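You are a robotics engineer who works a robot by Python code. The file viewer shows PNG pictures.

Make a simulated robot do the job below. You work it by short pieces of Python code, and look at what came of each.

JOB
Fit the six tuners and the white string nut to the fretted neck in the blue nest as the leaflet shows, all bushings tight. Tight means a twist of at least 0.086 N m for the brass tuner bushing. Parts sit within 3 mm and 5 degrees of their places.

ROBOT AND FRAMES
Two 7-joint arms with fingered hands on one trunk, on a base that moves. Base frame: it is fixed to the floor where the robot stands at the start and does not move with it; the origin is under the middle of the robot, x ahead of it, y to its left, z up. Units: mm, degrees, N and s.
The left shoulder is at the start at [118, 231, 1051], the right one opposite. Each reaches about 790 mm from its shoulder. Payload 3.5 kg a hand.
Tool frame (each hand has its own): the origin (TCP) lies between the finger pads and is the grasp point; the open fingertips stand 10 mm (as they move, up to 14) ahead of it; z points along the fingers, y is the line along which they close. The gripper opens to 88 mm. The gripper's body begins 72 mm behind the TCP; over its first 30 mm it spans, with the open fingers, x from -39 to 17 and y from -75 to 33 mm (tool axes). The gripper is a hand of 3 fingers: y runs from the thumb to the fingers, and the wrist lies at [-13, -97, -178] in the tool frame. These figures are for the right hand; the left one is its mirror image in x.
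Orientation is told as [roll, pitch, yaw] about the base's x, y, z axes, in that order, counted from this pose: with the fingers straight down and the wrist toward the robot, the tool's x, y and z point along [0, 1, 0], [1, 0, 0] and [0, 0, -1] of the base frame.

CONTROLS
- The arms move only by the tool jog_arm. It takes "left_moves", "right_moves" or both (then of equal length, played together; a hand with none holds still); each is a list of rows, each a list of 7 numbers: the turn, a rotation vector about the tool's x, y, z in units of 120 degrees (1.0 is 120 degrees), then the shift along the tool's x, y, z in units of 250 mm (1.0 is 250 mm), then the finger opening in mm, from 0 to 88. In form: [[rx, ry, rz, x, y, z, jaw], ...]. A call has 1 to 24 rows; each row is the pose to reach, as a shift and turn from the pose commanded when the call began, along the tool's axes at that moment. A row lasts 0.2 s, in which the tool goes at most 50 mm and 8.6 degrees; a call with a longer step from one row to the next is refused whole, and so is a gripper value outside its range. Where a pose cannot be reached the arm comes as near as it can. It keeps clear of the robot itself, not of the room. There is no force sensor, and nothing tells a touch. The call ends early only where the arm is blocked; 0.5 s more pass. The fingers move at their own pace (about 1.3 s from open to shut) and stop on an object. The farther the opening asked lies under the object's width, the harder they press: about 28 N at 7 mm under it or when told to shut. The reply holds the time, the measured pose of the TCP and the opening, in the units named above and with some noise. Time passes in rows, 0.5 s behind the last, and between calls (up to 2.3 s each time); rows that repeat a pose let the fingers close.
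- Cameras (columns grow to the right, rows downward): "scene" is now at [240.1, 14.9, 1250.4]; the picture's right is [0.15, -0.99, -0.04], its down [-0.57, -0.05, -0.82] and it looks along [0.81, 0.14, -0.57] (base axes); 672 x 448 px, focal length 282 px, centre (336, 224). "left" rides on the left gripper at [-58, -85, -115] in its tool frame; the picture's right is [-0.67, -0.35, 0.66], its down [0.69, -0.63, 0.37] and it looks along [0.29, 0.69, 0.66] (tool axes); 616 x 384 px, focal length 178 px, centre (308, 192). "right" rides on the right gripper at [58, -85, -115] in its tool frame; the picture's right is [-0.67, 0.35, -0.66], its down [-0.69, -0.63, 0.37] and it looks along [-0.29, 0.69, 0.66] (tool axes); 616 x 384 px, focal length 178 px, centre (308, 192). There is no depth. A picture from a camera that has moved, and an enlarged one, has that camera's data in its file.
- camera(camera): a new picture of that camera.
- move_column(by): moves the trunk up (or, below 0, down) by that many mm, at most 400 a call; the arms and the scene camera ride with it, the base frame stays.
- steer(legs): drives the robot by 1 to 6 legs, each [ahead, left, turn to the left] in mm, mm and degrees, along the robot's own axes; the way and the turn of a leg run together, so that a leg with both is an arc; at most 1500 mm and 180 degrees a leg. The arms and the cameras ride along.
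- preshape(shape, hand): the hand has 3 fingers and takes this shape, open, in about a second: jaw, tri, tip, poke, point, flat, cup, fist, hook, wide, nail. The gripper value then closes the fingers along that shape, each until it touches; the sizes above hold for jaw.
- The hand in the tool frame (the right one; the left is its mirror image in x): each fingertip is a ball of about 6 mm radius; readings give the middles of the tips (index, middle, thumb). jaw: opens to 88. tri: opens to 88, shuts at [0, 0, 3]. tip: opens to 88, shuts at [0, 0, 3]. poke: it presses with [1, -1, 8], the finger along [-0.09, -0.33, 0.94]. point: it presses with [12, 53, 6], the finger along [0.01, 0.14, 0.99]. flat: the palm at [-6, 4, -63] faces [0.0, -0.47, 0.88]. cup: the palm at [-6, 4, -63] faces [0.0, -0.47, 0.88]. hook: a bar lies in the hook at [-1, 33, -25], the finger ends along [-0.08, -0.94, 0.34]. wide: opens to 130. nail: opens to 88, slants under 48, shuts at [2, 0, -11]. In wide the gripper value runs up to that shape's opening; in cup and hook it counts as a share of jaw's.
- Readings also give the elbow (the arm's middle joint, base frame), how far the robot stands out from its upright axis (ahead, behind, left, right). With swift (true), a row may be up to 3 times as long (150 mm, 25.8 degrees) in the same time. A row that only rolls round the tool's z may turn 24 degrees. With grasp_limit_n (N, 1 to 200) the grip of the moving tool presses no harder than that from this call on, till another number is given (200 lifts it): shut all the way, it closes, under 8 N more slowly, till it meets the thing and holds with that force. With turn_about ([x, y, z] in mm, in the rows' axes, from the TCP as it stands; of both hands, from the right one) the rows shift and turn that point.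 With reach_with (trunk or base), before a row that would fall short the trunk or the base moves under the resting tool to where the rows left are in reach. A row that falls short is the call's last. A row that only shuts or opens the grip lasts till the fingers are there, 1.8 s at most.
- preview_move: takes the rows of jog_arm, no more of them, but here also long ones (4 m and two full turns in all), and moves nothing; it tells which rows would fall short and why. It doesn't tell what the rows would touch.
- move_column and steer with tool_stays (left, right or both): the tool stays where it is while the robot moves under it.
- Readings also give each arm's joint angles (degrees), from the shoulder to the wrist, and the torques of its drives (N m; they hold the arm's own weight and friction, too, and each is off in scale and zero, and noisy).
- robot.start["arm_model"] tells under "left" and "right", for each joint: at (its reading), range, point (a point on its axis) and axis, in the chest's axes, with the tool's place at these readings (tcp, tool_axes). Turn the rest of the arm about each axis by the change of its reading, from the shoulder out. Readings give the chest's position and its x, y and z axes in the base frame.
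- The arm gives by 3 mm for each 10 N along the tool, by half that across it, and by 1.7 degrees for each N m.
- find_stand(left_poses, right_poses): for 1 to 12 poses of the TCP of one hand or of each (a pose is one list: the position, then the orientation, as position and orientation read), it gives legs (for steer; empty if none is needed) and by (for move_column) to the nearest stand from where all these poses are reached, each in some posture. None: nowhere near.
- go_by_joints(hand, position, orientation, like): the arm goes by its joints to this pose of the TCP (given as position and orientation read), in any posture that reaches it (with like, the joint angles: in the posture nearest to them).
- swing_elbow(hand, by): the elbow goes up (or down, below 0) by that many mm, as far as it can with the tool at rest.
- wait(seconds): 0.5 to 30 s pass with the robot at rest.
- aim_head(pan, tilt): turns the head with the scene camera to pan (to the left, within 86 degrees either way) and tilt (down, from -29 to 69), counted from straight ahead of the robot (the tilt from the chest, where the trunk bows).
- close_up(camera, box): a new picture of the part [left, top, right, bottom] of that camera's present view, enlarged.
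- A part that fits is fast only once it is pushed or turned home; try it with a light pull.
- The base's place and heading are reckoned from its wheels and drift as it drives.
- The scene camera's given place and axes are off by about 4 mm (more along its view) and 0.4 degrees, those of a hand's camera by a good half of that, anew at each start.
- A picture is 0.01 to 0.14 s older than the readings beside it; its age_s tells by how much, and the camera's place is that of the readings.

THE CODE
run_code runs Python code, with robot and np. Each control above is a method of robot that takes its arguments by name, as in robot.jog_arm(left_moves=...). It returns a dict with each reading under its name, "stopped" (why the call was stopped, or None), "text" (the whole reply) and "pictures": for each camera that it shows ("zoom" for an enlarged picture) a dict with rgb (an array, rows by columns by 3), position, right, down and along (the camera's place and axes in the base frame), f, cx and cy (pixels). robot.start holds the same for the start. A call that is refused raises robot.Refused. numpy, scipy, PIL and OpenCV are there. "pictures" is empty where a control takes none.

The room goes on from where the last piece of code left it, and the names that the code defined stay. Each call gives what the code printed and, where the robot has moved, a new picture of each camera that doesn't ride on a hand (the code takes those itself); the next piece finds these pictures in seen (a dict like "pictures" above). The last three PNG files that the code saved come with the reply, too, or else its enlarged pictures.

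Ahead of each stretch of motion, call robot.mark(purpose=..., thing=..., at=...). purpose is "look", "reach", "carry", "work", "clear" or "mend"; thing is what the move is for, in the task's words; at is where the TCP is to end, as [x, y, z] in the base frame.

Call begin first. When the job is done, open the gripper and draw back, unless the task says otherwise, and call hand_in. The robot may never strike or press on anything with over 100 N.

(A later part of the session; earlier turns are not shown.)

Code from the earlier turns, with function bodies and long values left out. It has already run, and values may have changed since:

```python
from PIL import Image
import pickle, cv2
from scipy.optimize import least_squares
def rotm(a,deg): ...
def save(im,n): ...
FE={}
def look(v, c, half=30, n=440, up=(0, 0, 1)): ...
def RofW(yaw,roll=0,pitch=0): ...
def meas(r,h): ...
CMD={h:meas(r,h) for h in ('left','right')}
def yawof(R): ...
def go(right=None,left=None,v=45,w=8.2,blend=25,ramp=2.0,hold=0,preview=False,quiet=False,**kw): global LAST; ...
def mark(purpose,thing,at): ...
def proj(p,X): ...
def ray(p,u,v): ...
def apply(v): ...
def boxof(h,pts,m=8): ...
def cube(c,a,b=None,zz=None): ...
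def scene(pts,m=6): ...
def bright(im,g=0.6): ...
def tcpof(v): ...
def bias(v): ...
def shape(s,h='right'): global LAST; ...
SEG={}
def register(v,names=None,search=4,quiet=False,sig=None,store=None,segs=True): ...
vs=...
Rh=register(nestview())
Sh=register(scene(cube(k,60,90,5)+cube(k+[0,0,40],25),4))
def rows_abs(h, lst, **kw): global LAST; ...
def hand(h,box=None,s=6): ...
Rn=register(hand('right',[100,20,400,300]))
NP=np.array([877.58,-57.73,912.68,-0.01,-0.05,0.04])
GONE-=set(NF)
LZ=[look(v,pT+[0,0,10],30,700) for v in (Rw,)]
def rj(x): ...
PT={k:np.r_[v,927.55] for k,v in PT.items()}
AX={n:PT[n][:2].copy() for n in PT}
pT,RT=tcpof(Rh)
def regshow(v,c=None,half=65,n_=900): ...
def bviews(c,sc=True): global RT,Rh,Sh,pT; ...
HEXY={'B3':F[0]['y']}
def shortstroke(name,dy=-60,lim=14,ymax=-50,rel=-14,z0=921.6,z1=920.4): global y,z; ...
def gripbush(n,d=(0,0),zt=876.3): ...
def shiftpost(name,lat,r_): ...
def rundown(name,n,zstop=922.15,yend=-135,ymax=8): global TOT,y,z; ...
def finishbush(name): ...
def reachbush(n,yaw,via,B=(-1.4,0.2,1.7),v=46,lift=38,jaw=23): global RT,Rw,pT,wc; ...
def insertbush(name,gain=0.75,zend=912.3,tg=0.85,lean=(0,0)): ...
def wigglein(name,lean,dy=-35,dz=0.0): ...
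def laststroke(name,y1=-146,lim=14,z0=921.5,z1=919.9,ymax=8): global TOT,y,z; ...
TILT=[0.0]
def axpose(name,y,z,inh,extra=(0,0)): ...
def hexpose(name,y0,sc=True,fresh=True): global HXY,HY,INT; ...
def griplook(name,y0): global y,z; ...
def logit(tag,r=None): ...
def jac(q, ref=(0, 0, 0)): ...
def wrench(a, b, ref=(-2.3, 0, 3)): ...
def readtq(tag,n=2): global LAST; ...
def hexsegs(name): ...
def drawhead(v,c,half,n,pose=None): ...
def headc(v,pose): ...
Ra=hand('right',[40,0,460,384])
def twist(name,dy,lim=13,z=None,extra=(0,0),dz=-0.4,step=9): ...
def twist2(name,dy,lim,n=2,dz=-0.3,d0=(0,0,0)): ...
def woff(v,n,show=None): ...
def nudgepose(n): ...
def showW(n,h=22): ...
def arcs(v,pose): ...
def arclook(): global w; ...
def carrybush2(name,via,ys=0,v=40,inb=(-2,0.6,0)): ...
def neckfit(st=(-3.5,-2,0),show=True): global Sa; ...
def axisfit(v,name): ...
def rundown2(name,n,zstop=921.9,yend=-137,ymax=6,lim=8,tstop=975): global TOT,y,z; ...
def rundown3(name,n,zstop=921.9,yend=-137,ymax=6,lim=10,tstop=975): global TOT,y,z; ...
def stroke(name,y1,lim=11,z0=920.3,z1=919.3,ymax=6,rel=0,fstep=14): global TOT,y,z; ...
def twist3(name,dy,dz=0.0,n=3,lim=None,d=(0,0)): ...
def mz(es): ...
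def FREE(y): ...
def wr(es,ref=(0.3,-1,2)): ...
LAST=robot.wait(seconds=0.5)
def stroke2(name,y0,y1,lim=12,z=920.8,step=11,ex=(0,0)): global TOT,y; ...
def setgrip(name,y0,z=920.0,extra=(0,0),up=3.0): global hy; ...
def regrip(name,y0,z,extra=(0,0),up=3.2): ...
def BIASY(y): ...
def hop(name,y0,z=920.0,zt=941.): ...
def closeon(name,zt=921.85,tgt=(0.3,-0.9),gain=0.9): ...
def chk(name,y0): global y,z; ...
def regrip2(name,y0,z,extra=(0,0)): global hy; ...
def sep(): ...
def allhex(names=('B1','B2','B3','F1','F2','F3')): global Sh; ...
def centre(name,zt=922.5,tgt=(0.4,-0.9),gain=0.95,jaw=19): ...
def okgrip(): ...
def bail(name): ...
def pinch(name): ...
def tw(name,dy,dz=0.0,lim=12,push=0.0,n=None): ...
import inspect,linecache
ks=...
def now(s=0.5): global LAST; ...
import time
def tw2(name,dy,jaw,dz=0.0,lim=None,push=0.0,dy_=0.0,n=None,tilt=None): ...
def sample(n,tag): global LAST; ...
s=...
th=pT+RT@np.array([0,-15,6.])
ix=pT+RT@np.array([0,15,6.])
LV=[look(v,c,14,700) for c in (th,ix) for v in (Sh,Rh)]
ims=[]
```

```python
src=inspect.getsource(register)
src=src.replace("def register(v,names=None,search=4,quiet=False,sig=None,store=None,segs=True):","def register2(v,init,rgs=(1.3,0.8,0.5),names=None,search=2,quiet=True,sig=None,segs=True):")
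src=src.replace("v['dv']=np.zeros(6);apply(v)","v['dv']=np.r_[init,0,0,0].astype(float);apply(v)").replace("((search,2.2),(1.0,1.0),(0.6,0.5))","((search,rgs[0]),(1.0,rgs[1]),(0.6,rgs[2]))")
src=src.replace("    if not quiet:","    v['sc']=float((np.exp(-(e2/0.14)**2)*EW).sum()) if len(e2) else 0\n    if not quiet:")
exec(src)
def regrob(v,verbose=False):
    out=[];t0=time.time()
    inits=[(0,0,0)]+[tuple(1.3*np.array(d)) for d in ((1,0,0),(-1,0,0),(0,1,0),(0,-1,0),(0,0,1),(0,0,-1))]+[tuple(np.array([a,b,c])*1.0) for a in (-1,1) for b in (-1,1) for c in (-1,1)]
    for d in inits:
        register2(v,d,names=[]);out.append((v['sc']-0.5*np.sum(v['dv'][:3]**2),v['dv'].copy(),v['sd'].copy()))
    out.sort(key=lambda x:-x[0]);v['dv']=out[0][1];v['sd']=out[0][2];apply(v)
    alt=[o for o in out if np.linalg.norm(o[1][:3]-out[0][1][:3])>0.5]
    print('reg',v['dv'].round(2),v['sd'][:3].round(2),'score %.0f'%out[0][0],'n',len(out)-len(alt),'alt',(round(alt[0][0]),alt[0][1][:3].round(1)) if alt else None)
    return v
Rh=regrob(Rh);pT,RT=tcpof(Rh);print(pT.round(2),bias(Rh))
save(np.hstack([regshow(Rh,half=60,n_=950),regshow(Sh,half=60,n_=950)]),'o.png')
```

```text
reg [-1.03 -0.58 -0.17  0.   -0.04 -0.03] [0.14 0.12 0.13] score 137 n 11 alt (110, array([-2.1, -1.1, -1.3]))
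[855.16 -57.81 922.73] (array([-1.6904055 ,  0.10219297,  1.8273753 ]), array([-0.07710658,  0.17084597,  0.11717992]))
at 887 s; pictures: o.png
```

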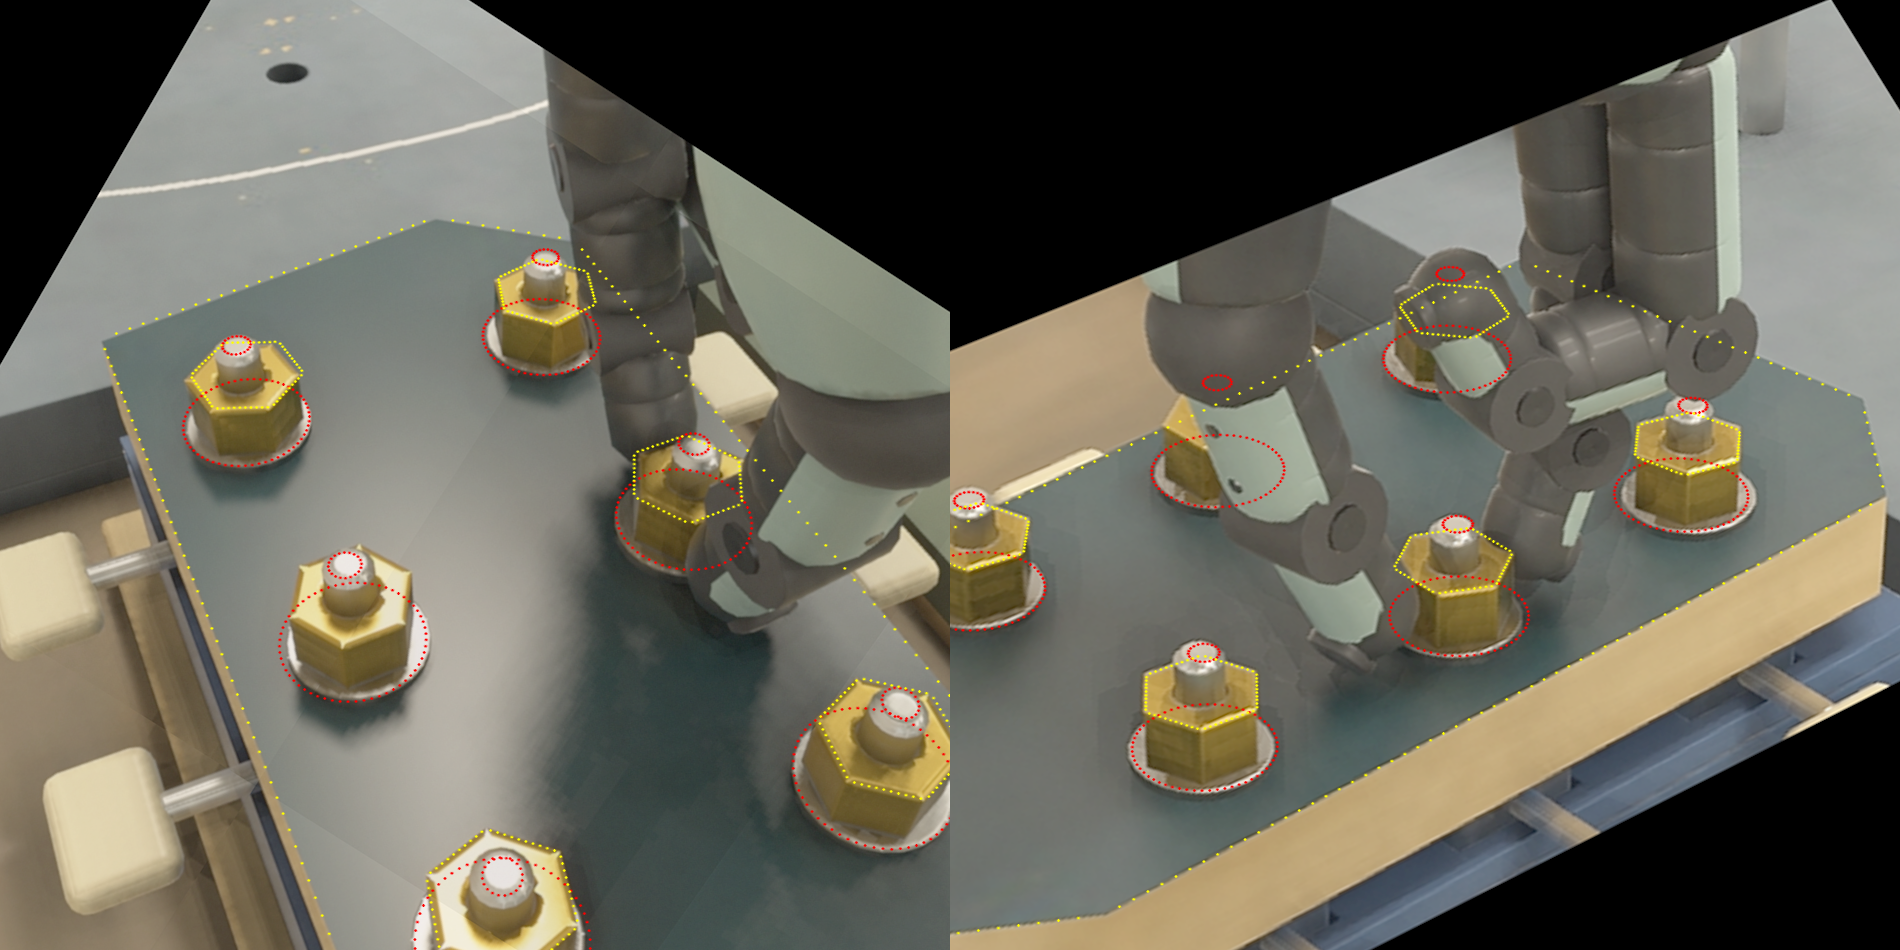

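```python
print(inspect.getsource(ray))
# earlier LV: views built with old registration of Rh; convert hand-view rays to the tool frame (rigid), scene rays to W
pT_old=np.array([853.99,-58.57,921.77])
def rayv(lv,px): return ray(lv,px)
oS,dS=ray(LV[0],(352,398));oH,dH=ray(LV[1],(362,450))
oH=oH-pT_old+pT
def res(q):
    w,y_,z_=q;A=pT+RT@np.array([-w,y_,z_]);B=pT+RT@np.array([w,y_,z_])
    return np.r_[np.cross(A-oS,dS),np.cross(B-oH,dH)]
s=least_squares(res,[3,-14,9]);print('nail',s.x.round(2),np.abs(s.fun).max().round(2),'z W',(pT+RT@np.array([0,s.x[1],s.x[2]]))[2].round(2))
ims=[]
for c,t,r_ in ((th,np.array([0,-12.5,2.3]),6.5),(ix,np.array([0.3,12.,3.1]),6.)):
    for v in (Sh,Rh):
        P=pT+RT@t;lv=look(v,P,14,700);im=bright(lv['rgb'],0.5).copy()
        d=v['position']-P;d/=np.linalg.norm(d);a=np.cross(d,[0,0,1]);a/=np.linalg.norm(a);b=np.cross(d,a)
        pts=np.array([P+r_*(np.cos(s_)*a+np.sin(s_)*b) for s_ in np.linspace(0,2*np.pi,60)]+[P])
        for q in proj(lv,pts): cv2.circle(im,(int(q[0]),int(q[1])),2,(255,0,0),-1)
        ims.append(im)
save(np.vstack([np.hstack(ims[:2]),np.hstack(ims[2:])]),'o.png')
```

```text
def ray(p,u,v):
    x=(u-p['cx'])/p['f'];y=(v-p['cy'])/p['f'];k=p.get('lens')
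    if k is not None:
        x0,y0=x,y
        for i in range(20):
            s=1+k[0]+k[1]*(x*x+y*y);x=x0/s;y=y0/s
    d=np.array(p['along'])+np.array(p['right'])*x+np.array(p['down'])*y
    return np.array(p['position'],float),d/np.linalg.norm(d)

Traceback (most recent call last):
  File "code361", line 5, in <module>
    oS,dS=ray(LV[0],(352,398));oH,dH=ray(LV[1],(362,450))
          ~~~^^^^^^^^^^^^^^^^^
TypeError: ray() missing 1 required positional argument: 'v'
at 887 s; pictures: none, as the robot has not moved
```

```python
oS,dS=ray(LV[0],352,398);oH,dH=ray(LV[1],362,450)
oH=oH-pT_old+pT
def res(q):
    w,y_,z_=q;A=pT+RT@np.array([-w,y_,z_]);B=pT+RT@np.array([w,y_,z_])
    return np.r_[np.cross(A-oS,dS),np.cross(B-oH,dH)]
s=least_squares(res,[3,-14,9]);print('nail',s.x.round(2),np.abs(s.fun).max().round(2),'z W',(pT+RT@np.array([0,s.x[1],s.x[2]]))[2].round(2))
ims=[]
for c,t,r_ in ((th,np.array([0,-12.5,2.3]),6.5),(ix,np.array([0.3,12.,3.1]),6.)):
    for v in (Sh,Rh):
        P=pT+RT@t;lv=look(v,P,14,700);im=bright(lv['rgb'],0.5).copy()
        d=v['position']-P;d/=np.linalg.norm(d);a=np.cross(d,[0,0,1]);a/=np.linalg.norm(a);b=np.cross(d,a)
        pts=np.array([P+r_*(np.cos(s_)*a+np.sin(s_)*b) for s_ in np.linspace(0,2*np.pi,60)]+[P])
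        for q in proj(lv,pts): cv2.circle(im,(int(q[0]),int(q[1])),2,(255,0,0),-1)
        ims.append(im)
save(np.vstack([np.hstack(ims[:2]),np.hstack(ims[2:])]),'o.png')
```

```text
nail [  0.87 -15.45   9.89] 1.25 z W 912.28
at 887 s; pictures: o.png
```

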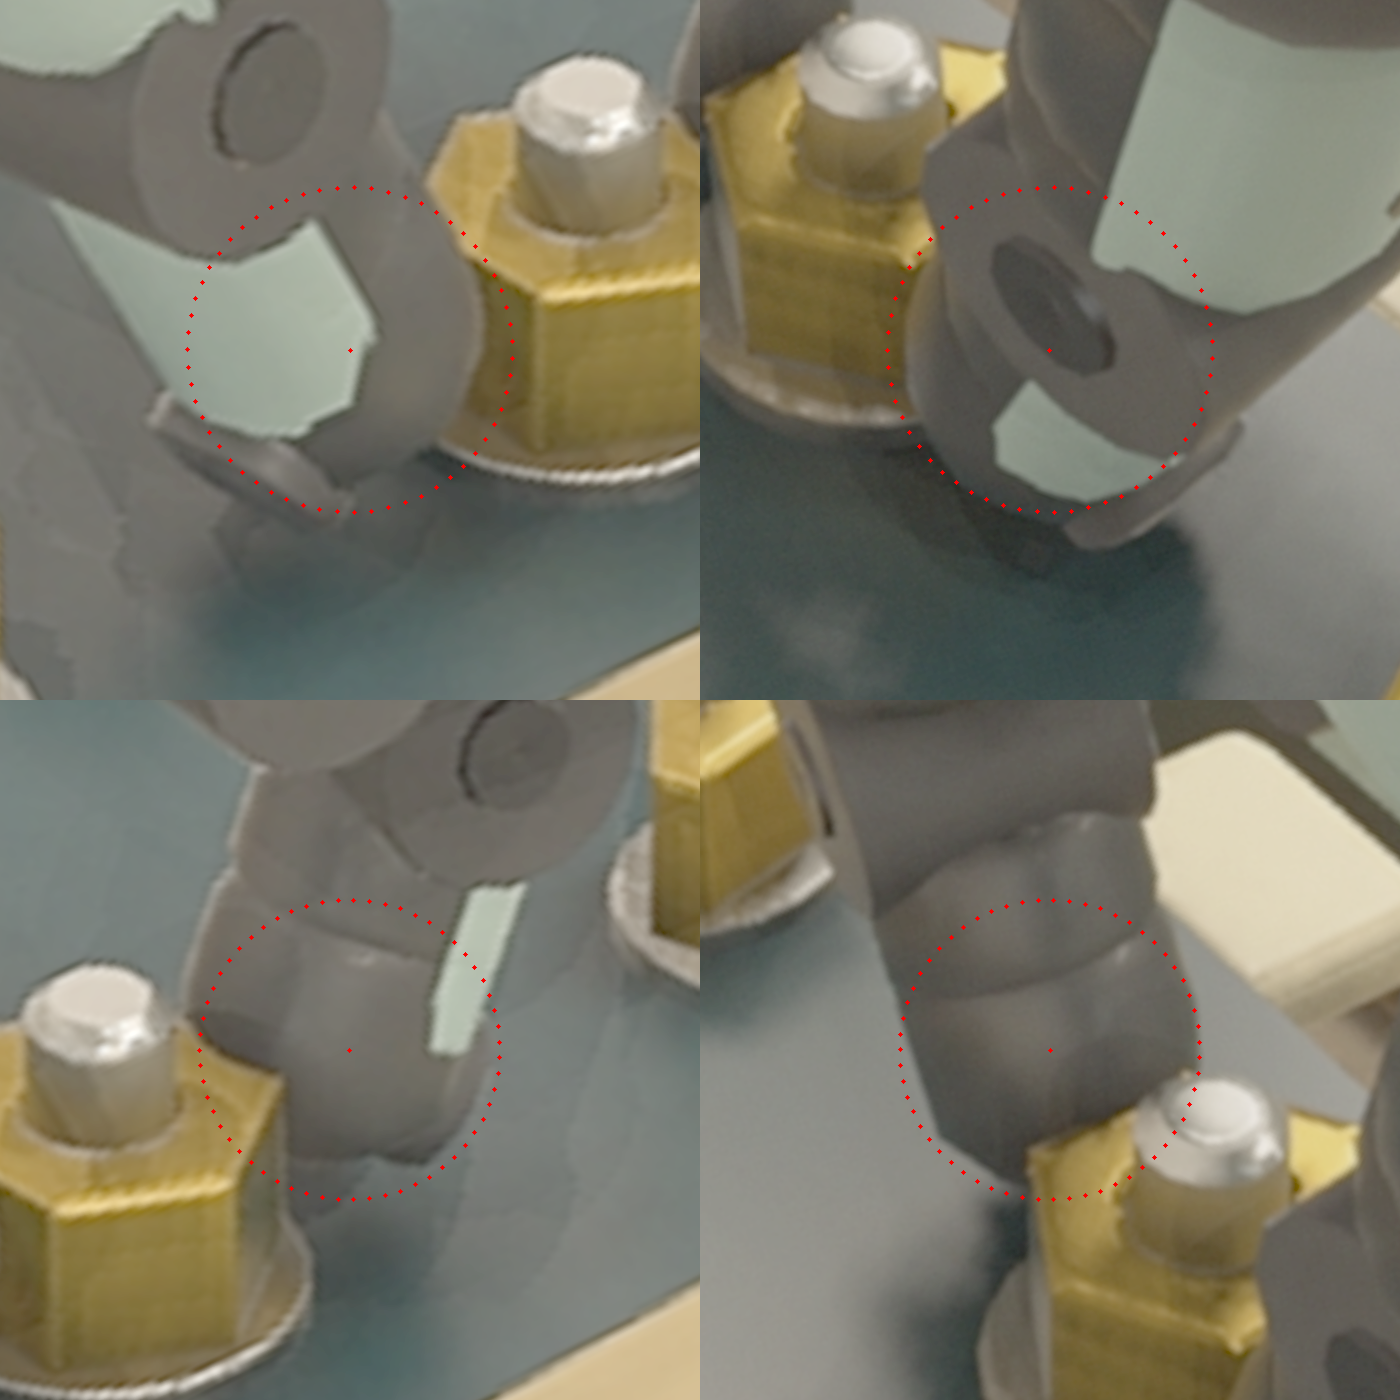

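```python
pl,Rl=meas(LAST,'left');print(pl,LAST['left_fingertips'])
Sa=apply(scene(cube(pl,45,60,40),3));Lh=hand('left',boxof('left',cube(pl,35,35,35),3))
ims=[bright(look(v,pl+[0,0,5],34,900)['rgb'],0.55) for v in (Sa,Lh)]
save(np.hstack(ims),'o.png')
save(np.hstack([bright(look(v,pT+[0,0,5],34,900)['rgb'],0.55) for v in (Sh,Rh)]),'o2.png')
```

```text
[876.35121092 214.70112974 929.8       ] [[-5.5, 15.5, 4.9], [8.4, 16.1, 2.7], [-0.6, -15.9, 2.2]]
at 887 s; pictures: o.png, o2.png
```

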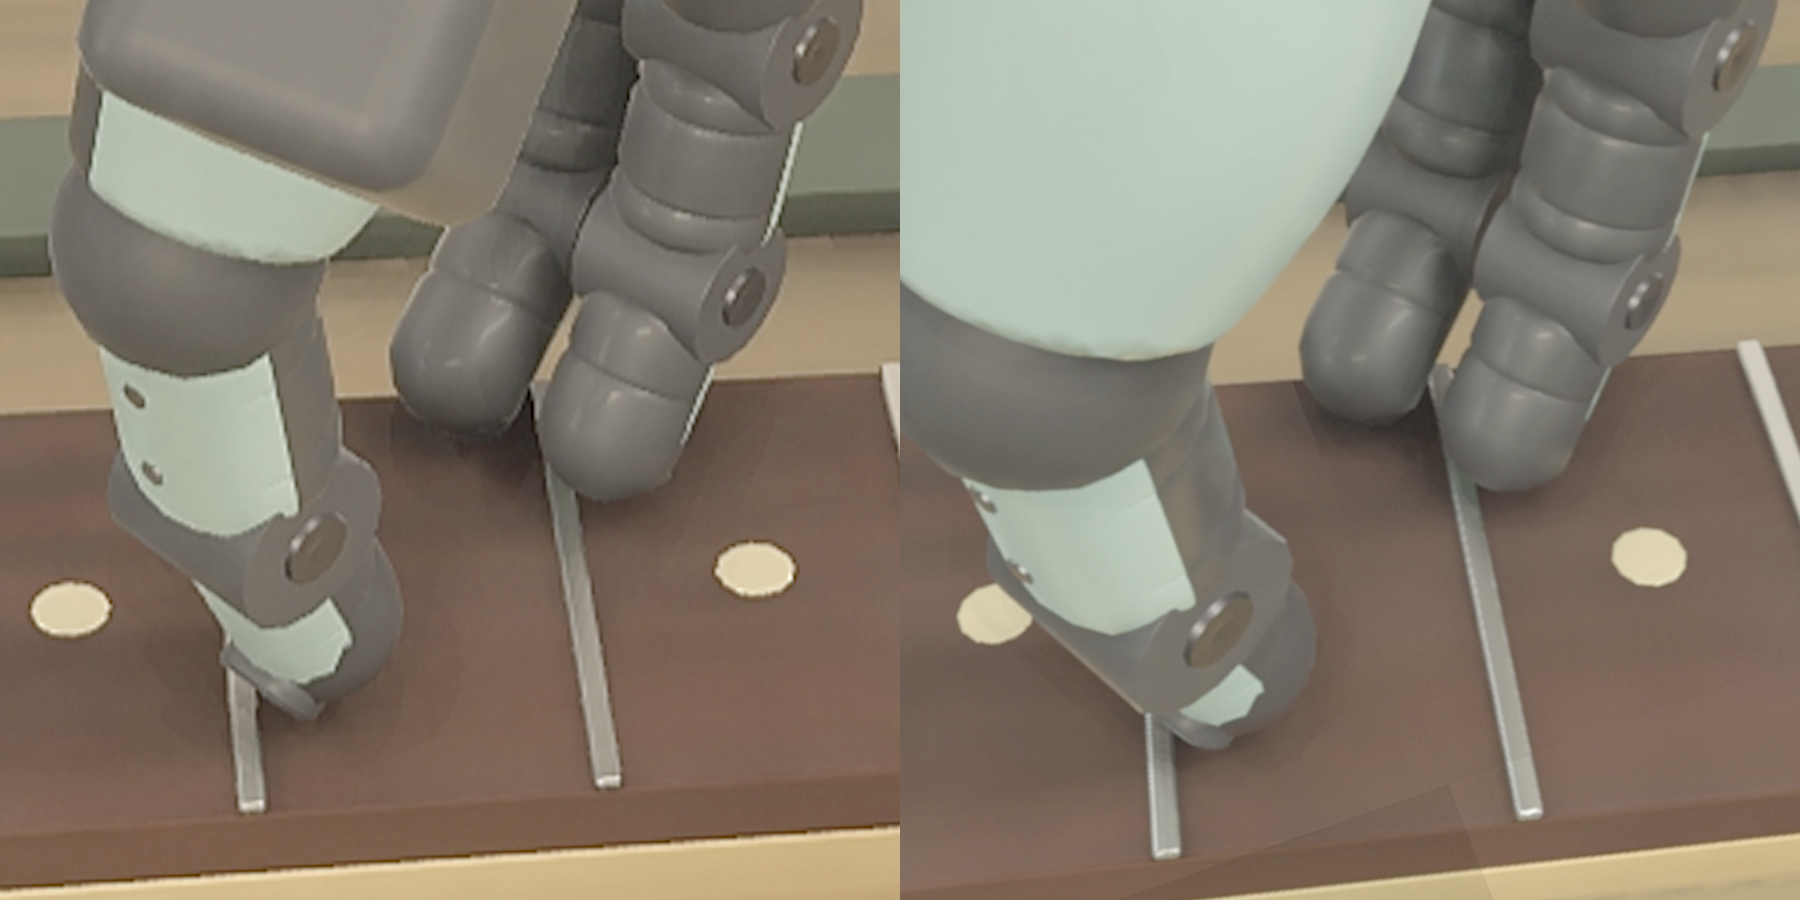

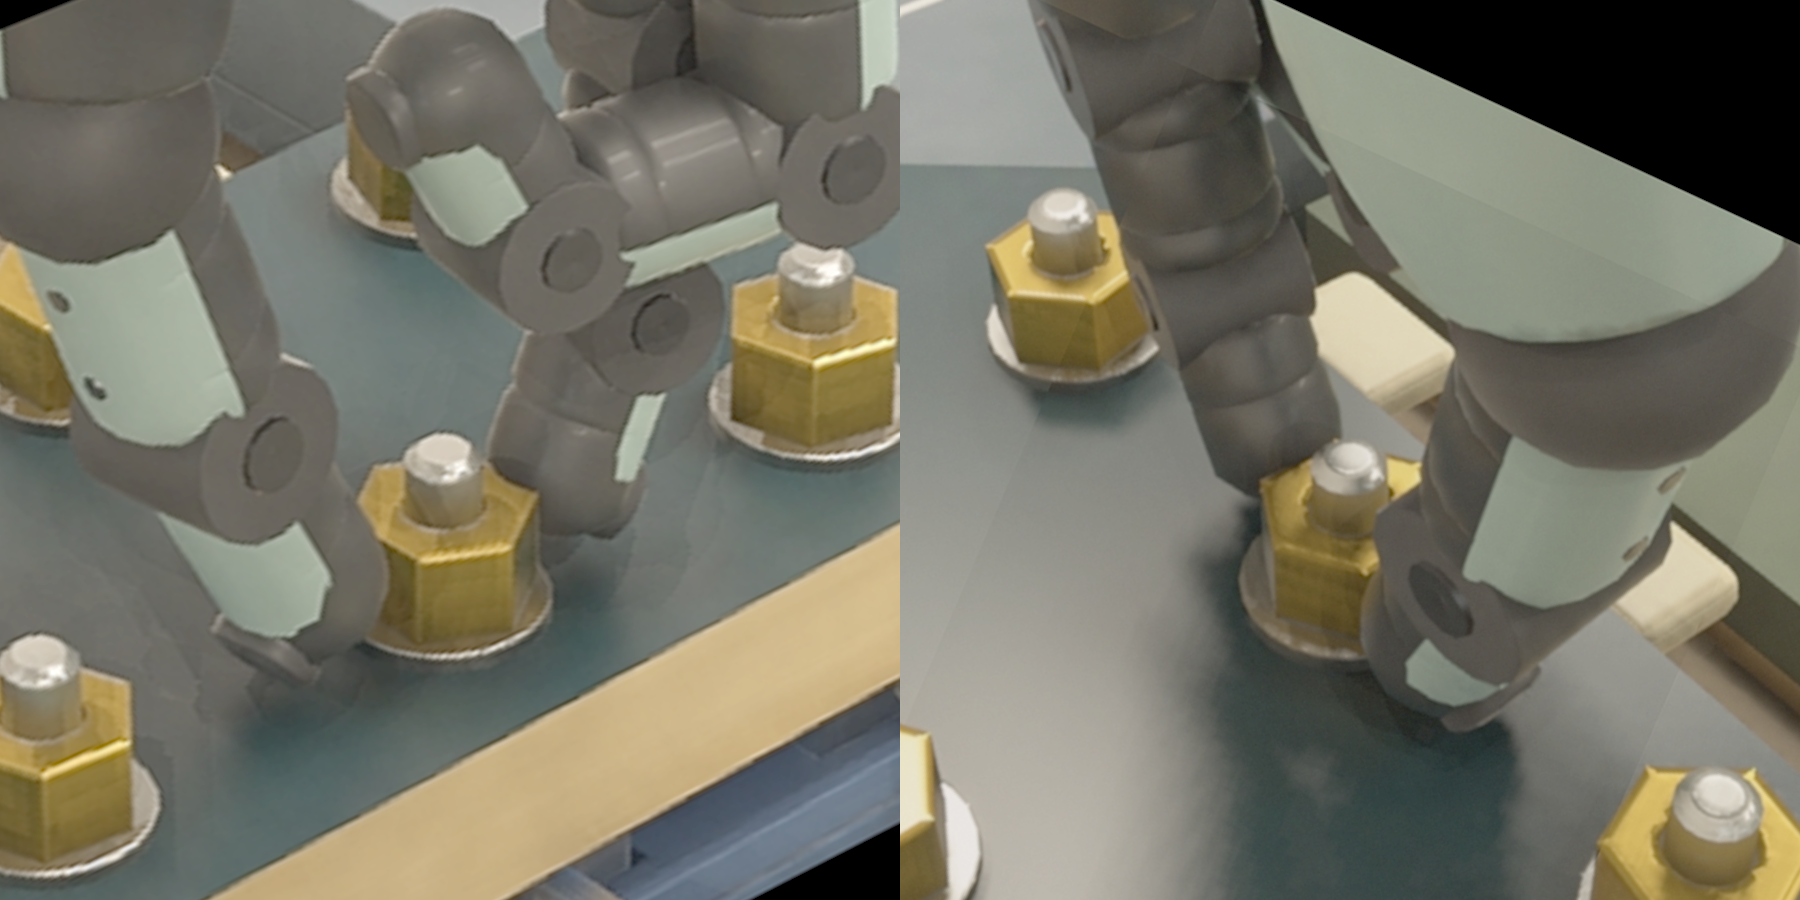

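```python
import glob,os
fs=sorted(glob.glob('*.png'),key=os.path.getmtime)
print([(f,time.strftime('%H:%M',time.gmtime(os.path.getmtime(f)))) for f in fs])
def isview(x): return isinstance(x,dict) and 'rgb' in x
for k,v in list(globals().items()):
    if isview(v): print(k,v.get('cam'),v['rgb'].shape,np.round(v['position'],0),[q for q in v.keys() if q not in ('rgb','position','right','down','along','f','cx','cy')][:12])
    elif isinstance(v,(list,tuple)) and len(v) and isview(v[0]): print(k,'list',len(v),v[0]['rgb'].shape,np.round(v[0]['position'],0))
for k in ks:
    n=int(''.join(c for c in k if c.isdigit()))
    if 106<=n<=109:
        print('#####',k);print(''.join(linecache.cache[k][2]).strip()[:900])
```

```text
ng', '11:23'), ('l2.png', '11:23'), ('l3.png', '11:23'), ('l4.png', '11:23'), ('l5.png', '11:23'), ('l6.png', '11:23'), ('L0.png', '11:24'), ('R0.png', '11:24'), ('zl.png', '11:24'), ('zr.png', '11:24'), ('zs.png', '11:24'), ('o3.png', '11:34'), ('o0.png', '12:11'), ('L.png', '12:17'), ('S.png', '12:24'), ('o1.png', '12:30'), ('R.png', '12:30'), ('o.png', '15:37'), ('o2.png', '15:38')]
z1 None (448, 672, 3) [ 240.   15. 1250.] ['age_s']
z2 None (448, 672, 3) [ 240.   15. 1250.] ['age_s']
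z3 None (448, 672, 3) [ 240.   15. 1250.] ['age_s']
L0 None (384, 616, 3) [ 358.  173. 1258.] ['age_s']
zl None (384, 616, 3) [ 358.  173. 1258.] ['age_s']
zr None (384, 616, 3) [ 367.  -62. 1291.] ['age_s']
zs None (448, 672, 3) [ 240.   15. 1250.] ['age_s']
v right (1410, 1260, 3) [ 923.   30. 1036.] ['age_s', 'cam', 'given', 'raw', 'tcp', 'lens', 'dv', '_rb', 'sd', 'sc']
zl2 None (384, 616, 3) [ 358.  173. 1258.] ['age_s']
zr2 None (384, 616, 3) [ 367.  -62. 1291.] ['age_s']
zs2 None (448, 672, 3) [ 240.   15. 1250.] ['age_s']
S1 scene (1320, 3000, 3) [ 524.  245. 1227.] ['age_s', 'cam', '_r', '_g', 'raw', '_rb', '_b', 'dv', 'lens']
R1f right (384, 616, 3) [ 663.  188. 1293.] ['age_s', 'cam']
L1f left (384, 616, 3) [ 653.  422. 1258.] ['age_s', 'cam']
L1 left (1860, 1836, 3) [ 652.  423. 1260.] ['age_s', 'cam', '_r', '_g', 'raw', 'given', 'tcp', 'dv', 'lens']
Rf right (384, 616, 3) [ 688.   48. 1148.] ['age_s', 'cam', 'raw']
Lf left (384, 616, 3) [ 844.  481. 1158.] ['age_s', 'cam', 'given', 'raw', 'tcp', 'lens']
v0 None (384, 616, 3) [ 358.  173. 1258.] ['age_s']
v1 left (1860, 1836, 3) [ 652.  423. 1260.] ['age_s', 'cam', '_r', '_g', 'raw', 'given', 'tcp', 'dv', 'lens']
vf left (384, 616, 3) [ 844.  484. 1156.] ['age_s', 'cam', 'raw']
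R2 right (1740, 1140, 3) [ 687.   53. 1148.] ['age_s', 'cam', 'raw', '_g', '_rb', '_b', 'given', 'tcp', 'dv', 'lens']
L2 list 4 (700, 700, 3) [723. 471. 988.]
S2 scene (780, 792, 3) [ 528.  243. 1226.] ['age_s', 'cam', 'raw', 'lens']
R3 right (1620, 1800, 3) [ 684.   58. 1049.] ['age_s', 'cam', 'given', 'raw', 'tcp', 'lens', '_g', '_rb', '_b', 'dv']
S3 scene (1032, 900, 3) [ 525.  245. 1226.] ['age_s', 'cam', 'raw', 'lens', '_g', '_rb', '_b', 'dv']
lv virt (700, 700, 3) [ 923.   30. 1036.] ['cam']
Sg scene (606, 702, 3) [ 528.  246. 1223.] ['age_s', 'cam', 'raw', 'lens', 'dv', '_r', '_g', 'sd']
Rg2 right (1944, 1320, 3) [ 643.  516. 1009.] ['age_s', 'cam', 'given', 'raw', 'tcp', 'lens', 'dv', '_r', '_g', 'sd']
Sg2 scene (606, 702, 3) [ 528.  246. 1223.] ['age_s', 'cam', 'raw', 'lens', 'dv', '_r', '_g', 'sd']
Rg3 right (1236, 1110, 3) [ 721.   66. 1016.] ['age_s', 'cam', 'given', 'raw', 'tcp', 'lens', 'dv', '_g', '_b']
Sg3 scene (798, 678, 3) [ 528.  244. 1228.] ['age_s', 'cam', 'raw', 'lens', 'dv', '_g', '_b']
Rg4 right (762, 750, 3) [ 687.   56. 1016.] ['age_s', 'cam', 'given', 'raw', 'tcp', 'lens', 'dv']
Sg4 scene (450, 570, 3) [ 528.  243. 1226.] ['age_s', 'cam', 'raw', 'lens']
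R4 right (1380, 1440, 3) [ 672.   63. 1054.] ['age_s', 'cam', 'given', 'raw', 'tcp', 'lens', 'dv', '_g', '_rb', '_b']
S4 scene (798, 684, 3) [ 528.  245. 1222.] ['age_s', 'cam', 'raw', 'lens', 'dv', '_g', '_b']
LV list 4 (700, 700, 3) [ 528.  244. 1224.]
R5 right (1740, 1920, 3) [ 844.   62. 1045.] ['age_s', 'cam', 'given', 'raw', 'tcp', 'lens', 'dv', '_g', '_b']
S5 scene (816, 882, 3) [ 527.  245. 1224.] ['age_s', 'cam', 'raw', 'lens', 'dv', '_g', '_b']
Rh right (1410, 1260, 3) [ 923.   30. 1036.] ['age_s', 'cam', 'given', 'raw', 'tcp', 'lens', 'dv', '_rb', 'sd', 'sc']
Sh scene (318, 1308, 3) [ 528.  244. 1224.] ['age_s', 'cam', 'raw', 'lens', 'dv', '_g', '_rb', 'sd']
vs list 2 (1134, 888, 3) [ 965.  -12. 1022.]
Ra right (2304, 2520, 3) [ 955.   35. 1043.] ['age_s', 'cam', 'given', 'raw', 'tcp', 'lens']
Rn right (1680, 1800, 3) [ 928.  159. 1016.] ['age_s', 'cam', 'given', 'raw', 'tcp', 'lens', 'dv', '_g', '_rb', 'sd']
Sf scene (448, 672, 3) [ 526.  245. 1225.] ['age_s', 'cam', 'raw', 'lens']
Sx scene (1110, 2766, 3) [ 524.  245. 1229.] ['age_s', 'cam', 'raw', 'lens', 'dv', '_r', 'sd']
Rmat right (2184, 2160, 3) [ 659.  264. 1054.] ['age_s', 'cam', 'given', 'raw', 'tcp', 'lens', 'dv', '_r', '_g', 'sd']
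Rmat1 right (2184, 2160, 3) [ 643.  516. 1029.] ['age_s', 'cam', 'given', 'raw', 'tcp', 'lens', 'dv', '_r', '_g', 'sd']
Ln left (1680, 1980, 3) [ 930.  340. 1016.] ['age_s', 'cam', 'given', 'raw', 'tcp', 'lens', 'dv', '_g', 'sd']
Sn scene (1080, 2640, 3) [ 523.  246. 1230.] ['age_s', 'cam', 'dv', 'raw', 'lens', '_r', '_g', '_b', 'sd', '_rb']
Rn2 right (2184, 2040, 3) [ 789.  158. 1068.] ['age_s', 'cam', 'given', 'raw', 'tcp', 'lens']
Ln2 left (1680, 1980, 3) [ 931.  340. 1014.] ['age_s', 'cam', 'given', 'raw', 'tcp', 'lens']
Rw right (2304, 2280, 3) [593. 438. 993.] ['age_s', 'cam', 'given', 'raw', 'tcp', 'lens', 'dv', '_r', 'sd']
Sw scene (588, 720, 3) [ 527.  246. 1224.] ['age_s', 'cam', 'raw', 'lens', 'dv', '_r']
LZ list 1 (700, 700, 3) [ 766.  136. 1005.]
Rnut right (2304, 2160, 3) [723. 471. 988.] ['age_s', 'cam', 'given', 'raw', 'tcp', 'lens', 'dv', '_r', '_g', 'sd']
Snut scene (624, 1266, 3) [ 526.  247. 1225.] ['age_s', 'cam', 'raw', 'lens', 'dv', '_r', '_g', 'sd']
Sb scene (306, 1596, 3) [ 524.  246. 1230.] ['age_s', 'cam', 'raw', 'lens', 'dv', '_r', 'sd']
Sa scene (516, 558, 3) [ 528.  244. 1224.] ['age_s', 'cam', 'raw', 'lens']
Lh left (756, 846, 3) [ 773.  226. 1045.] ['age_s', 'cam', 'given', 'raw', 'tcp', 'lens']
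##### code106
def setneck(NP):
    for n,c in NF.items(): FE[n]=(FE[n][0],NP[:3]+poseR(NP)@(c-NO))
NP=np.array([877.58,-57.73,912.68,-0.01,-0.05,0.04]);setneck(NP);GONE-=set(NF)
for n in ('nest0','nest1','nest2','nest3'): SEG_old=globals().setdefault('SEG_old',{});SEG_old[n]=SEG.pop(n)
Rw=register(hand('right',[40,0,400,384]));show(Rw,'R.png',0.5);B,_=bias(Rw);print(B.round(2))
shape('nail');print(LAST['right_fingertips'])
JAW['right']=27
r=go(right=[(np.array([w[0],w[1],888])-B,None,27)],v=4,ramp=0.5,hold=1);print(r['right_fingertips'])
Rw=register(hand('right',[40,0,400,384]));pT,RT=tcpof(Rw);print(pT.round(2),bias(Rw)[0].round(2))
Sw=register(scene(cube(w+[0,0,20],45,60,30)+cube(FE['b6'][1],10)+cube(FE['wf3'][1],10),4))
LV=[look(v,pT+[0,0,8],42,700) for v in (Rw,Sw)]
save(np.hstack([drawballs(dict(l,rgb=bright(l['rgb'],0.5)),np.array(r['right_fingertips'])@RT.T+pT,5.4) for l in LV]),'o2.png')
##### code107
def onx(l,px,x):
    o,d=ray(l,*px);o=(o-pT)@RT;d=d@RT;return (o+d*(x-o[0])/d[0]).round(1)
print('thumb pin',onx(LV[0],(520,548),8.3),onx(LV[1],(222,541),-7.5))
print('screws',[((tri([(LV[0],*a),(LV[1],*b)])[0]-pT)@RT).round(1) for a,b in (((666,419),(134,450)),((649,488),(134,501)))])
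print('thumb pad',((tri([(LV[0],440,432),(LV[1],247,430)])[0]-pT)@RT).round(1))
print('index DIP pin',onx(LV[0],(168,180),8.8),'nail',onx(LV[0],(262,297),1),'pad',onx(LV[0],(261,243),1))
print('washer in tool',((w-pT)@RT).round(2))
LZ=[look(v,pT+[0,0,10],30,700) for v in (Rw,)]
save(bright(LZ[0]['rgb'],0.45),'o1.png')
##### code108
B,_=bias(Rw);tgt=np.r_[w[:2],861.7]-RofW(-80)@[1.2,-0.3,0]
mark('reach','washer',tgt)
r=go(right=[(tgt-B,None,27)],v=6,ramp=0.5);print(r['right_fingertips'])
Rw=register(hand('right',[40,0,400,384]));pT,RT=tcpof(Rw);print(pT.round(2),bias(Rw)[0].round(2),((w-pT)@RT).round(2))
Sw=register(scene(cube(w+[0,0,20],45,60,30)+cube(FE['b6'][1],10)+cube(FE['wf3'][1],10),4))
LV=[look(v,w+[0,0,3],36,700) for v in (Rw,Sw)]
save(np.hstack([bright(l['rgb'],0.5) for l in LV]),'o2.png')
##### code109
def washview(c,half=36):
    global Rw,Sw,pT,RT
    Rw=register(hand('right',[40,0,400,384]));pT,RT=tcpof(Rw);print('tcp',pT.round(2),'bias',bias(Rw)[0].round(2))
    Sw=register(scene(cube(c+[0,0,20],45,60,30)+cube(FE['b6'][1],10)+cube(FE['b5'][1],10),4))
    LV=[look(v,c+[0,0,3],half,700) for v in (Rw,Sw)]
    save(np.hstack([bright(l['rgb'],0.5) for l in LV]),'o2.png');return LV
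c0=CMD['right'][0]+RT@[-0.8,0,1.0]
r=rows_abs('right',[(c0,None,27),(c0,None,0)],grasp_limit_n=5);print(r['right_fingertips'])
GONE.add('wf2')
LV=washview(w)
at 887 s; pictures: none, as the robot has not moved
```

```python
ims=[np.array(Image.open('o1.png').convert('RGB').resize((700,700)))]
for v in (Ra,vs[0],Rn):
    try:
        p_,R_=tcpof(v);ims.append(bright(look(v,p_+R_@[0,0,-8],30,700)['rgb'],0.5));print(p_.round(1))
    except Exception as e: print(e);ims.append(ims[0]*0)
save(np.vstack([np.hstack(ims[:2]),np.hstack(ims[2:])]),'o.png');print([(v['cam'],v['rgb'].shape) for v in vs])
```

```text
[900.2 -57.9 926.7]
[900.9 -98.9 906.2]
[1018.1  100.2  900.4]
[('right', (1134, 888, 3)), ('scene', (456, 810, 3))]
at 887 s; pictures: o.png
```

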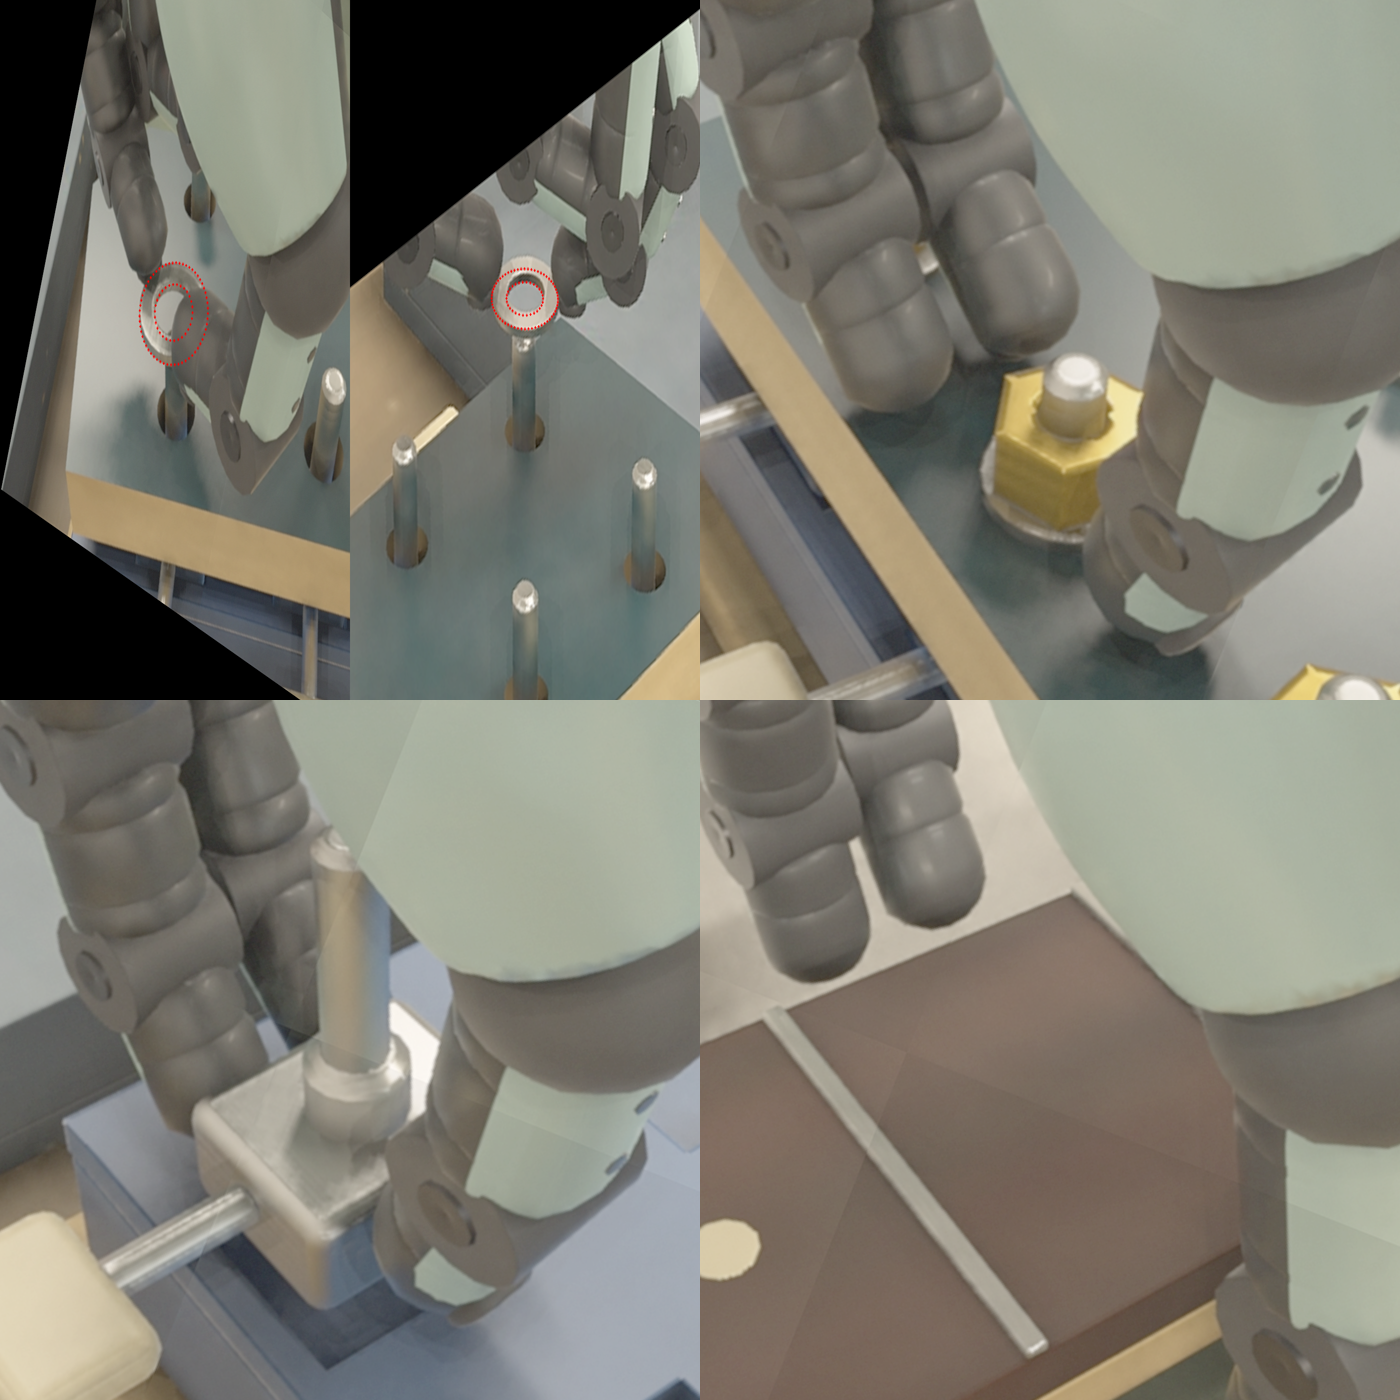

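```python
im=Image.open('o1.png').convert('RGB');print(im.size)
w_,h_=im.size
a=im.crop((w_//2,130,w_,420)).resize((1750,725),Image.LANCZOS)
b=Image.fromarray(bright(LZ[0]['rgb'],0.45)).resize((875,875),Image.LANCZOS);c=im.crop((100,100,600,600)).resize((875,875),Image.LANCZOS)
save(np.vstack([np.array(a),np.hstack([np.array(b),np.array(c)])]),'o.png')
```

```text
(1400, 700)
at 887 s; pictures: o.png
```

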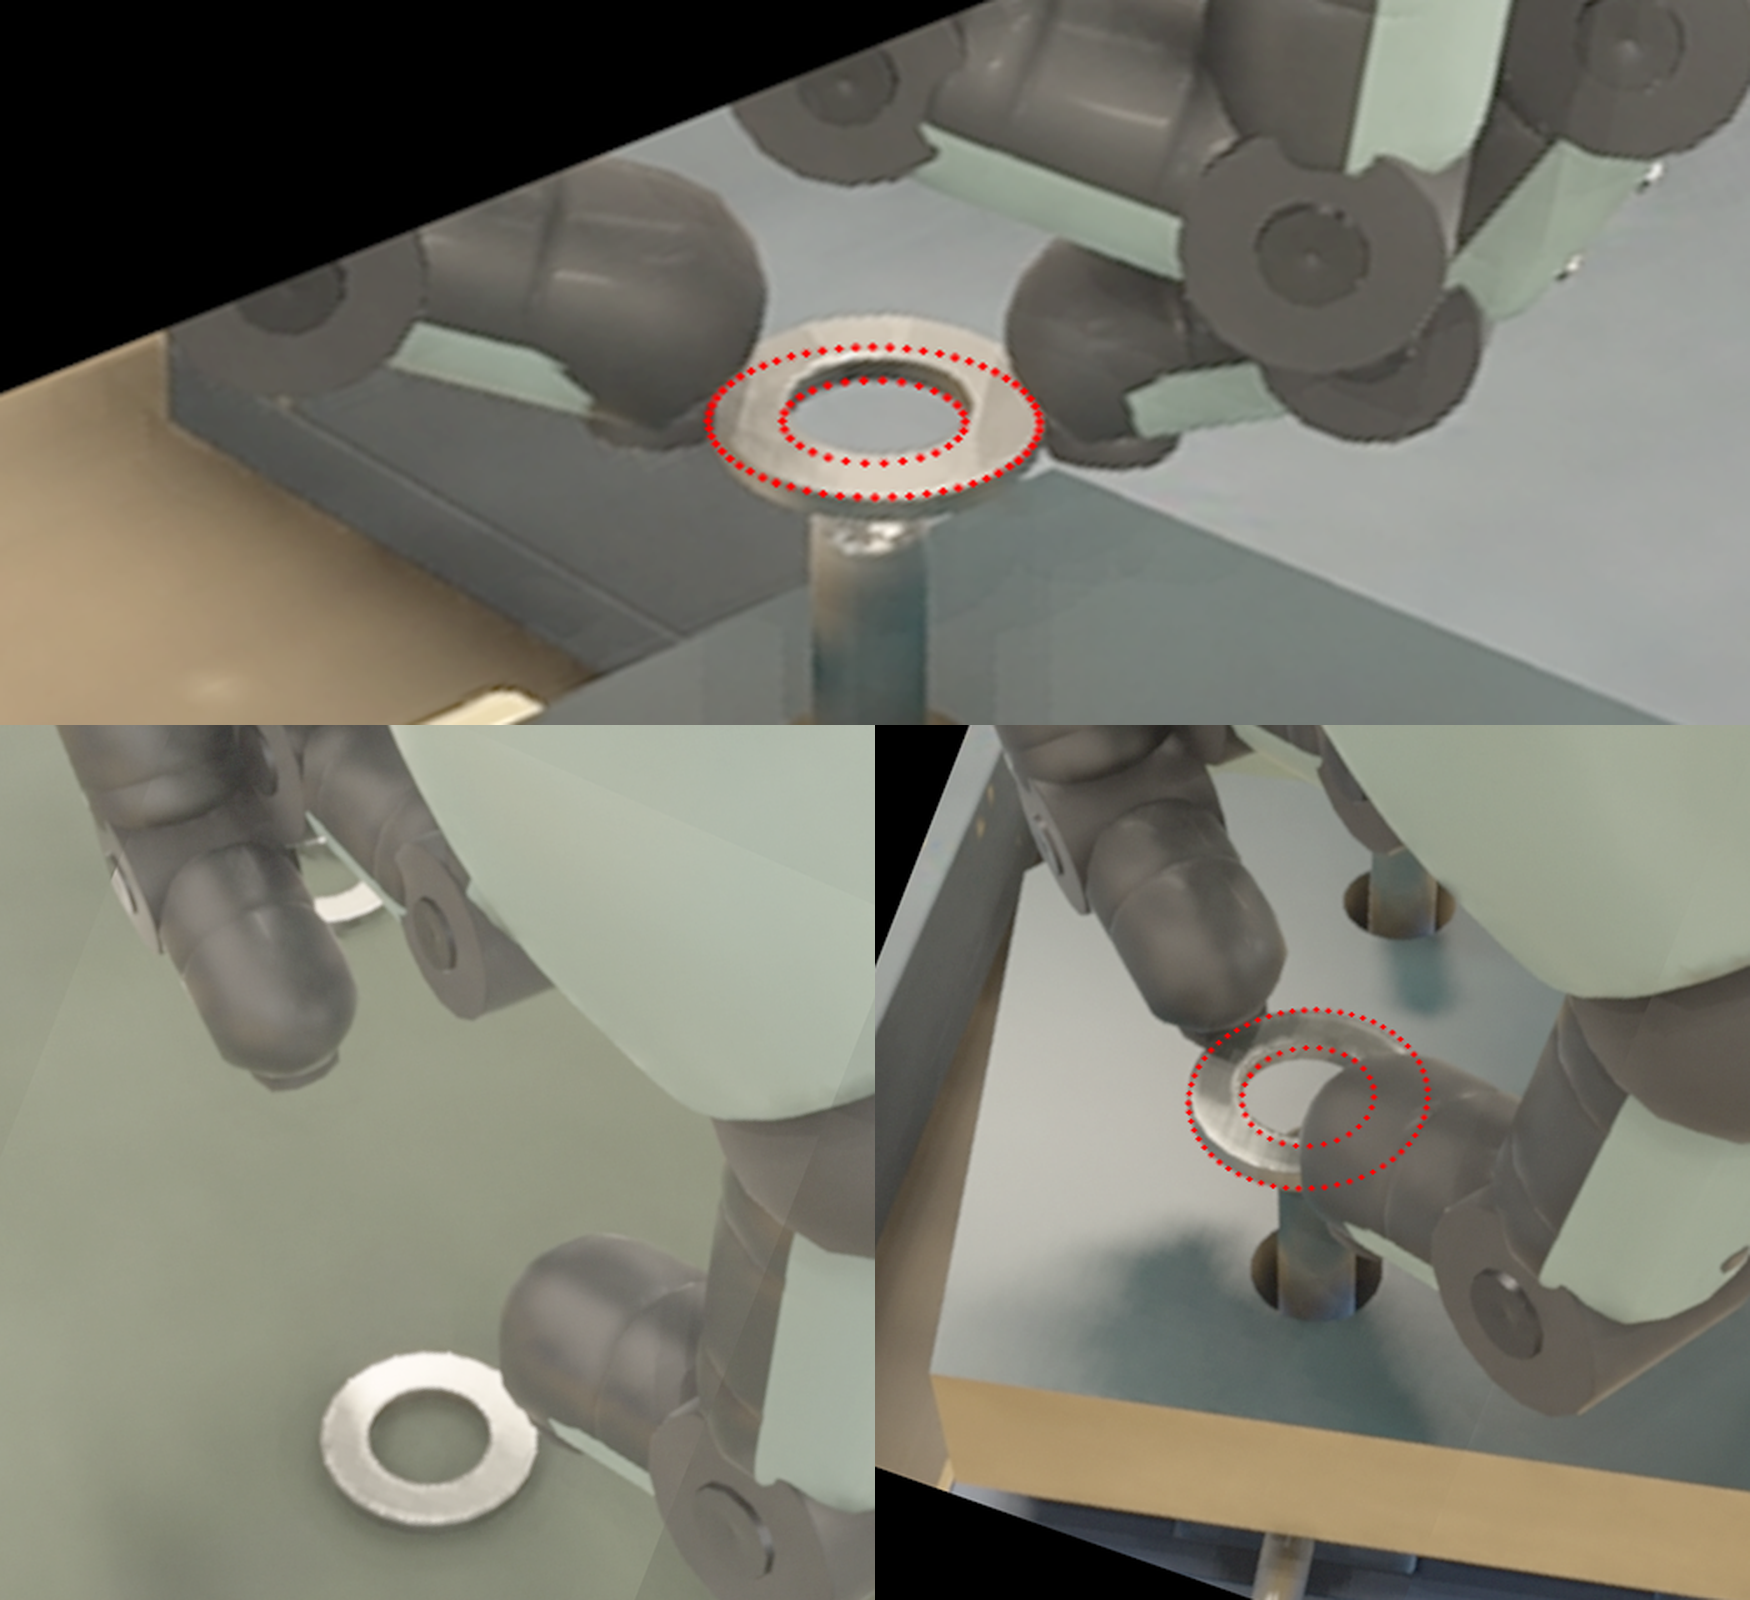

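```python
p0,R0=CMD['right'];TILT[0]=0.0;inh=np.array([2.2,-2.2])
def npose(name,y,z,extra=(0,0)):
    R=RofW(y)@rotm([1,0,0],TILT[0]);p=np.r_[AX[name]+extra,0]-R@np.r_[inh[:2],-8.0]-BIASY(y);p[2]=z;return p,R
pe,Re=npose('F2',-28,944.)
mark('reach','brass tuner bushing',npose('F2',-28,909.)[0])
go(right=[(p0+[0,0,1],R0,18),(p0+[0,0,12],RofW(-92)@rotm([1,0,0],-1.5),26),(pe+[0,0,-2],RofW(-55),50),(pe,Re,70)],v=22,blend=6,ramp=0.7)
shape('nail');print(LAST['right_fingertips'],LAST['right_opening'])
ph,Rh_=npose('F2',-28,926.)
rows_abs('right',[(pe,Re,26),(pe+[0,0,-3],Re,26),(pe+[0,0,-9],Re,26),(ph+[0,0,3],Re,26),(ph,Re,26)],grasp_limit_n=7);print(LAST['right_fingertips'])
bviews(np.r_[PT['F2'][:2],930],True);print(pT.round(2))
Sa=register(scene(cube(NP[:3]+[0,5,15],55,85,35)+cube(FE['d7'][1],6),3),quiet=True)
save(np.hstack([bright(look(v,pT+[0,0,6],42,900)['rgb'],0.55) for v in (Sa,Rh)]),'o.png')
```

```text
right t 889.7 p [856.18 -59.9  946.8 ] yaw -27.9 err [-1.42  0.69  2.8 ] [-0.09  0.05  0.15] open 72.2 
right t 890.6 p [856.16 -59.81 946.7 ] yaw -28.0 err [-1.44  0.79  2.7 ] [-0.18  0.09 -0.05] open 80.9 
[[-0.1, 47.3, 1.7], [-7.1, -2.1, -39.2], [-0.4, -50.7, 1.0]] 80.9
right t 893.4 p [856.26 -59.79 928.4 ] yaw -28.0 err [-1.34  0.81  2.4 ] [-0.18  0.09 -0.05] open 24.7 
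[[2.0, 19.3, -9.3], [-6.7, -3.0, -39.2], [1.6, -20.0, -11.3]]
reg [ 0.29 -0.3  -0.56 -0.02  0.03 -0.07] [0.15 0.19 0.18] score 119 n 15 alt None
bias [[-0.36, 0.67, 2.14], [-0.19, 0.12, -0.12]]
[857.24 -59.93 928.14]
at 893 s; pictures: scene, o.png
```

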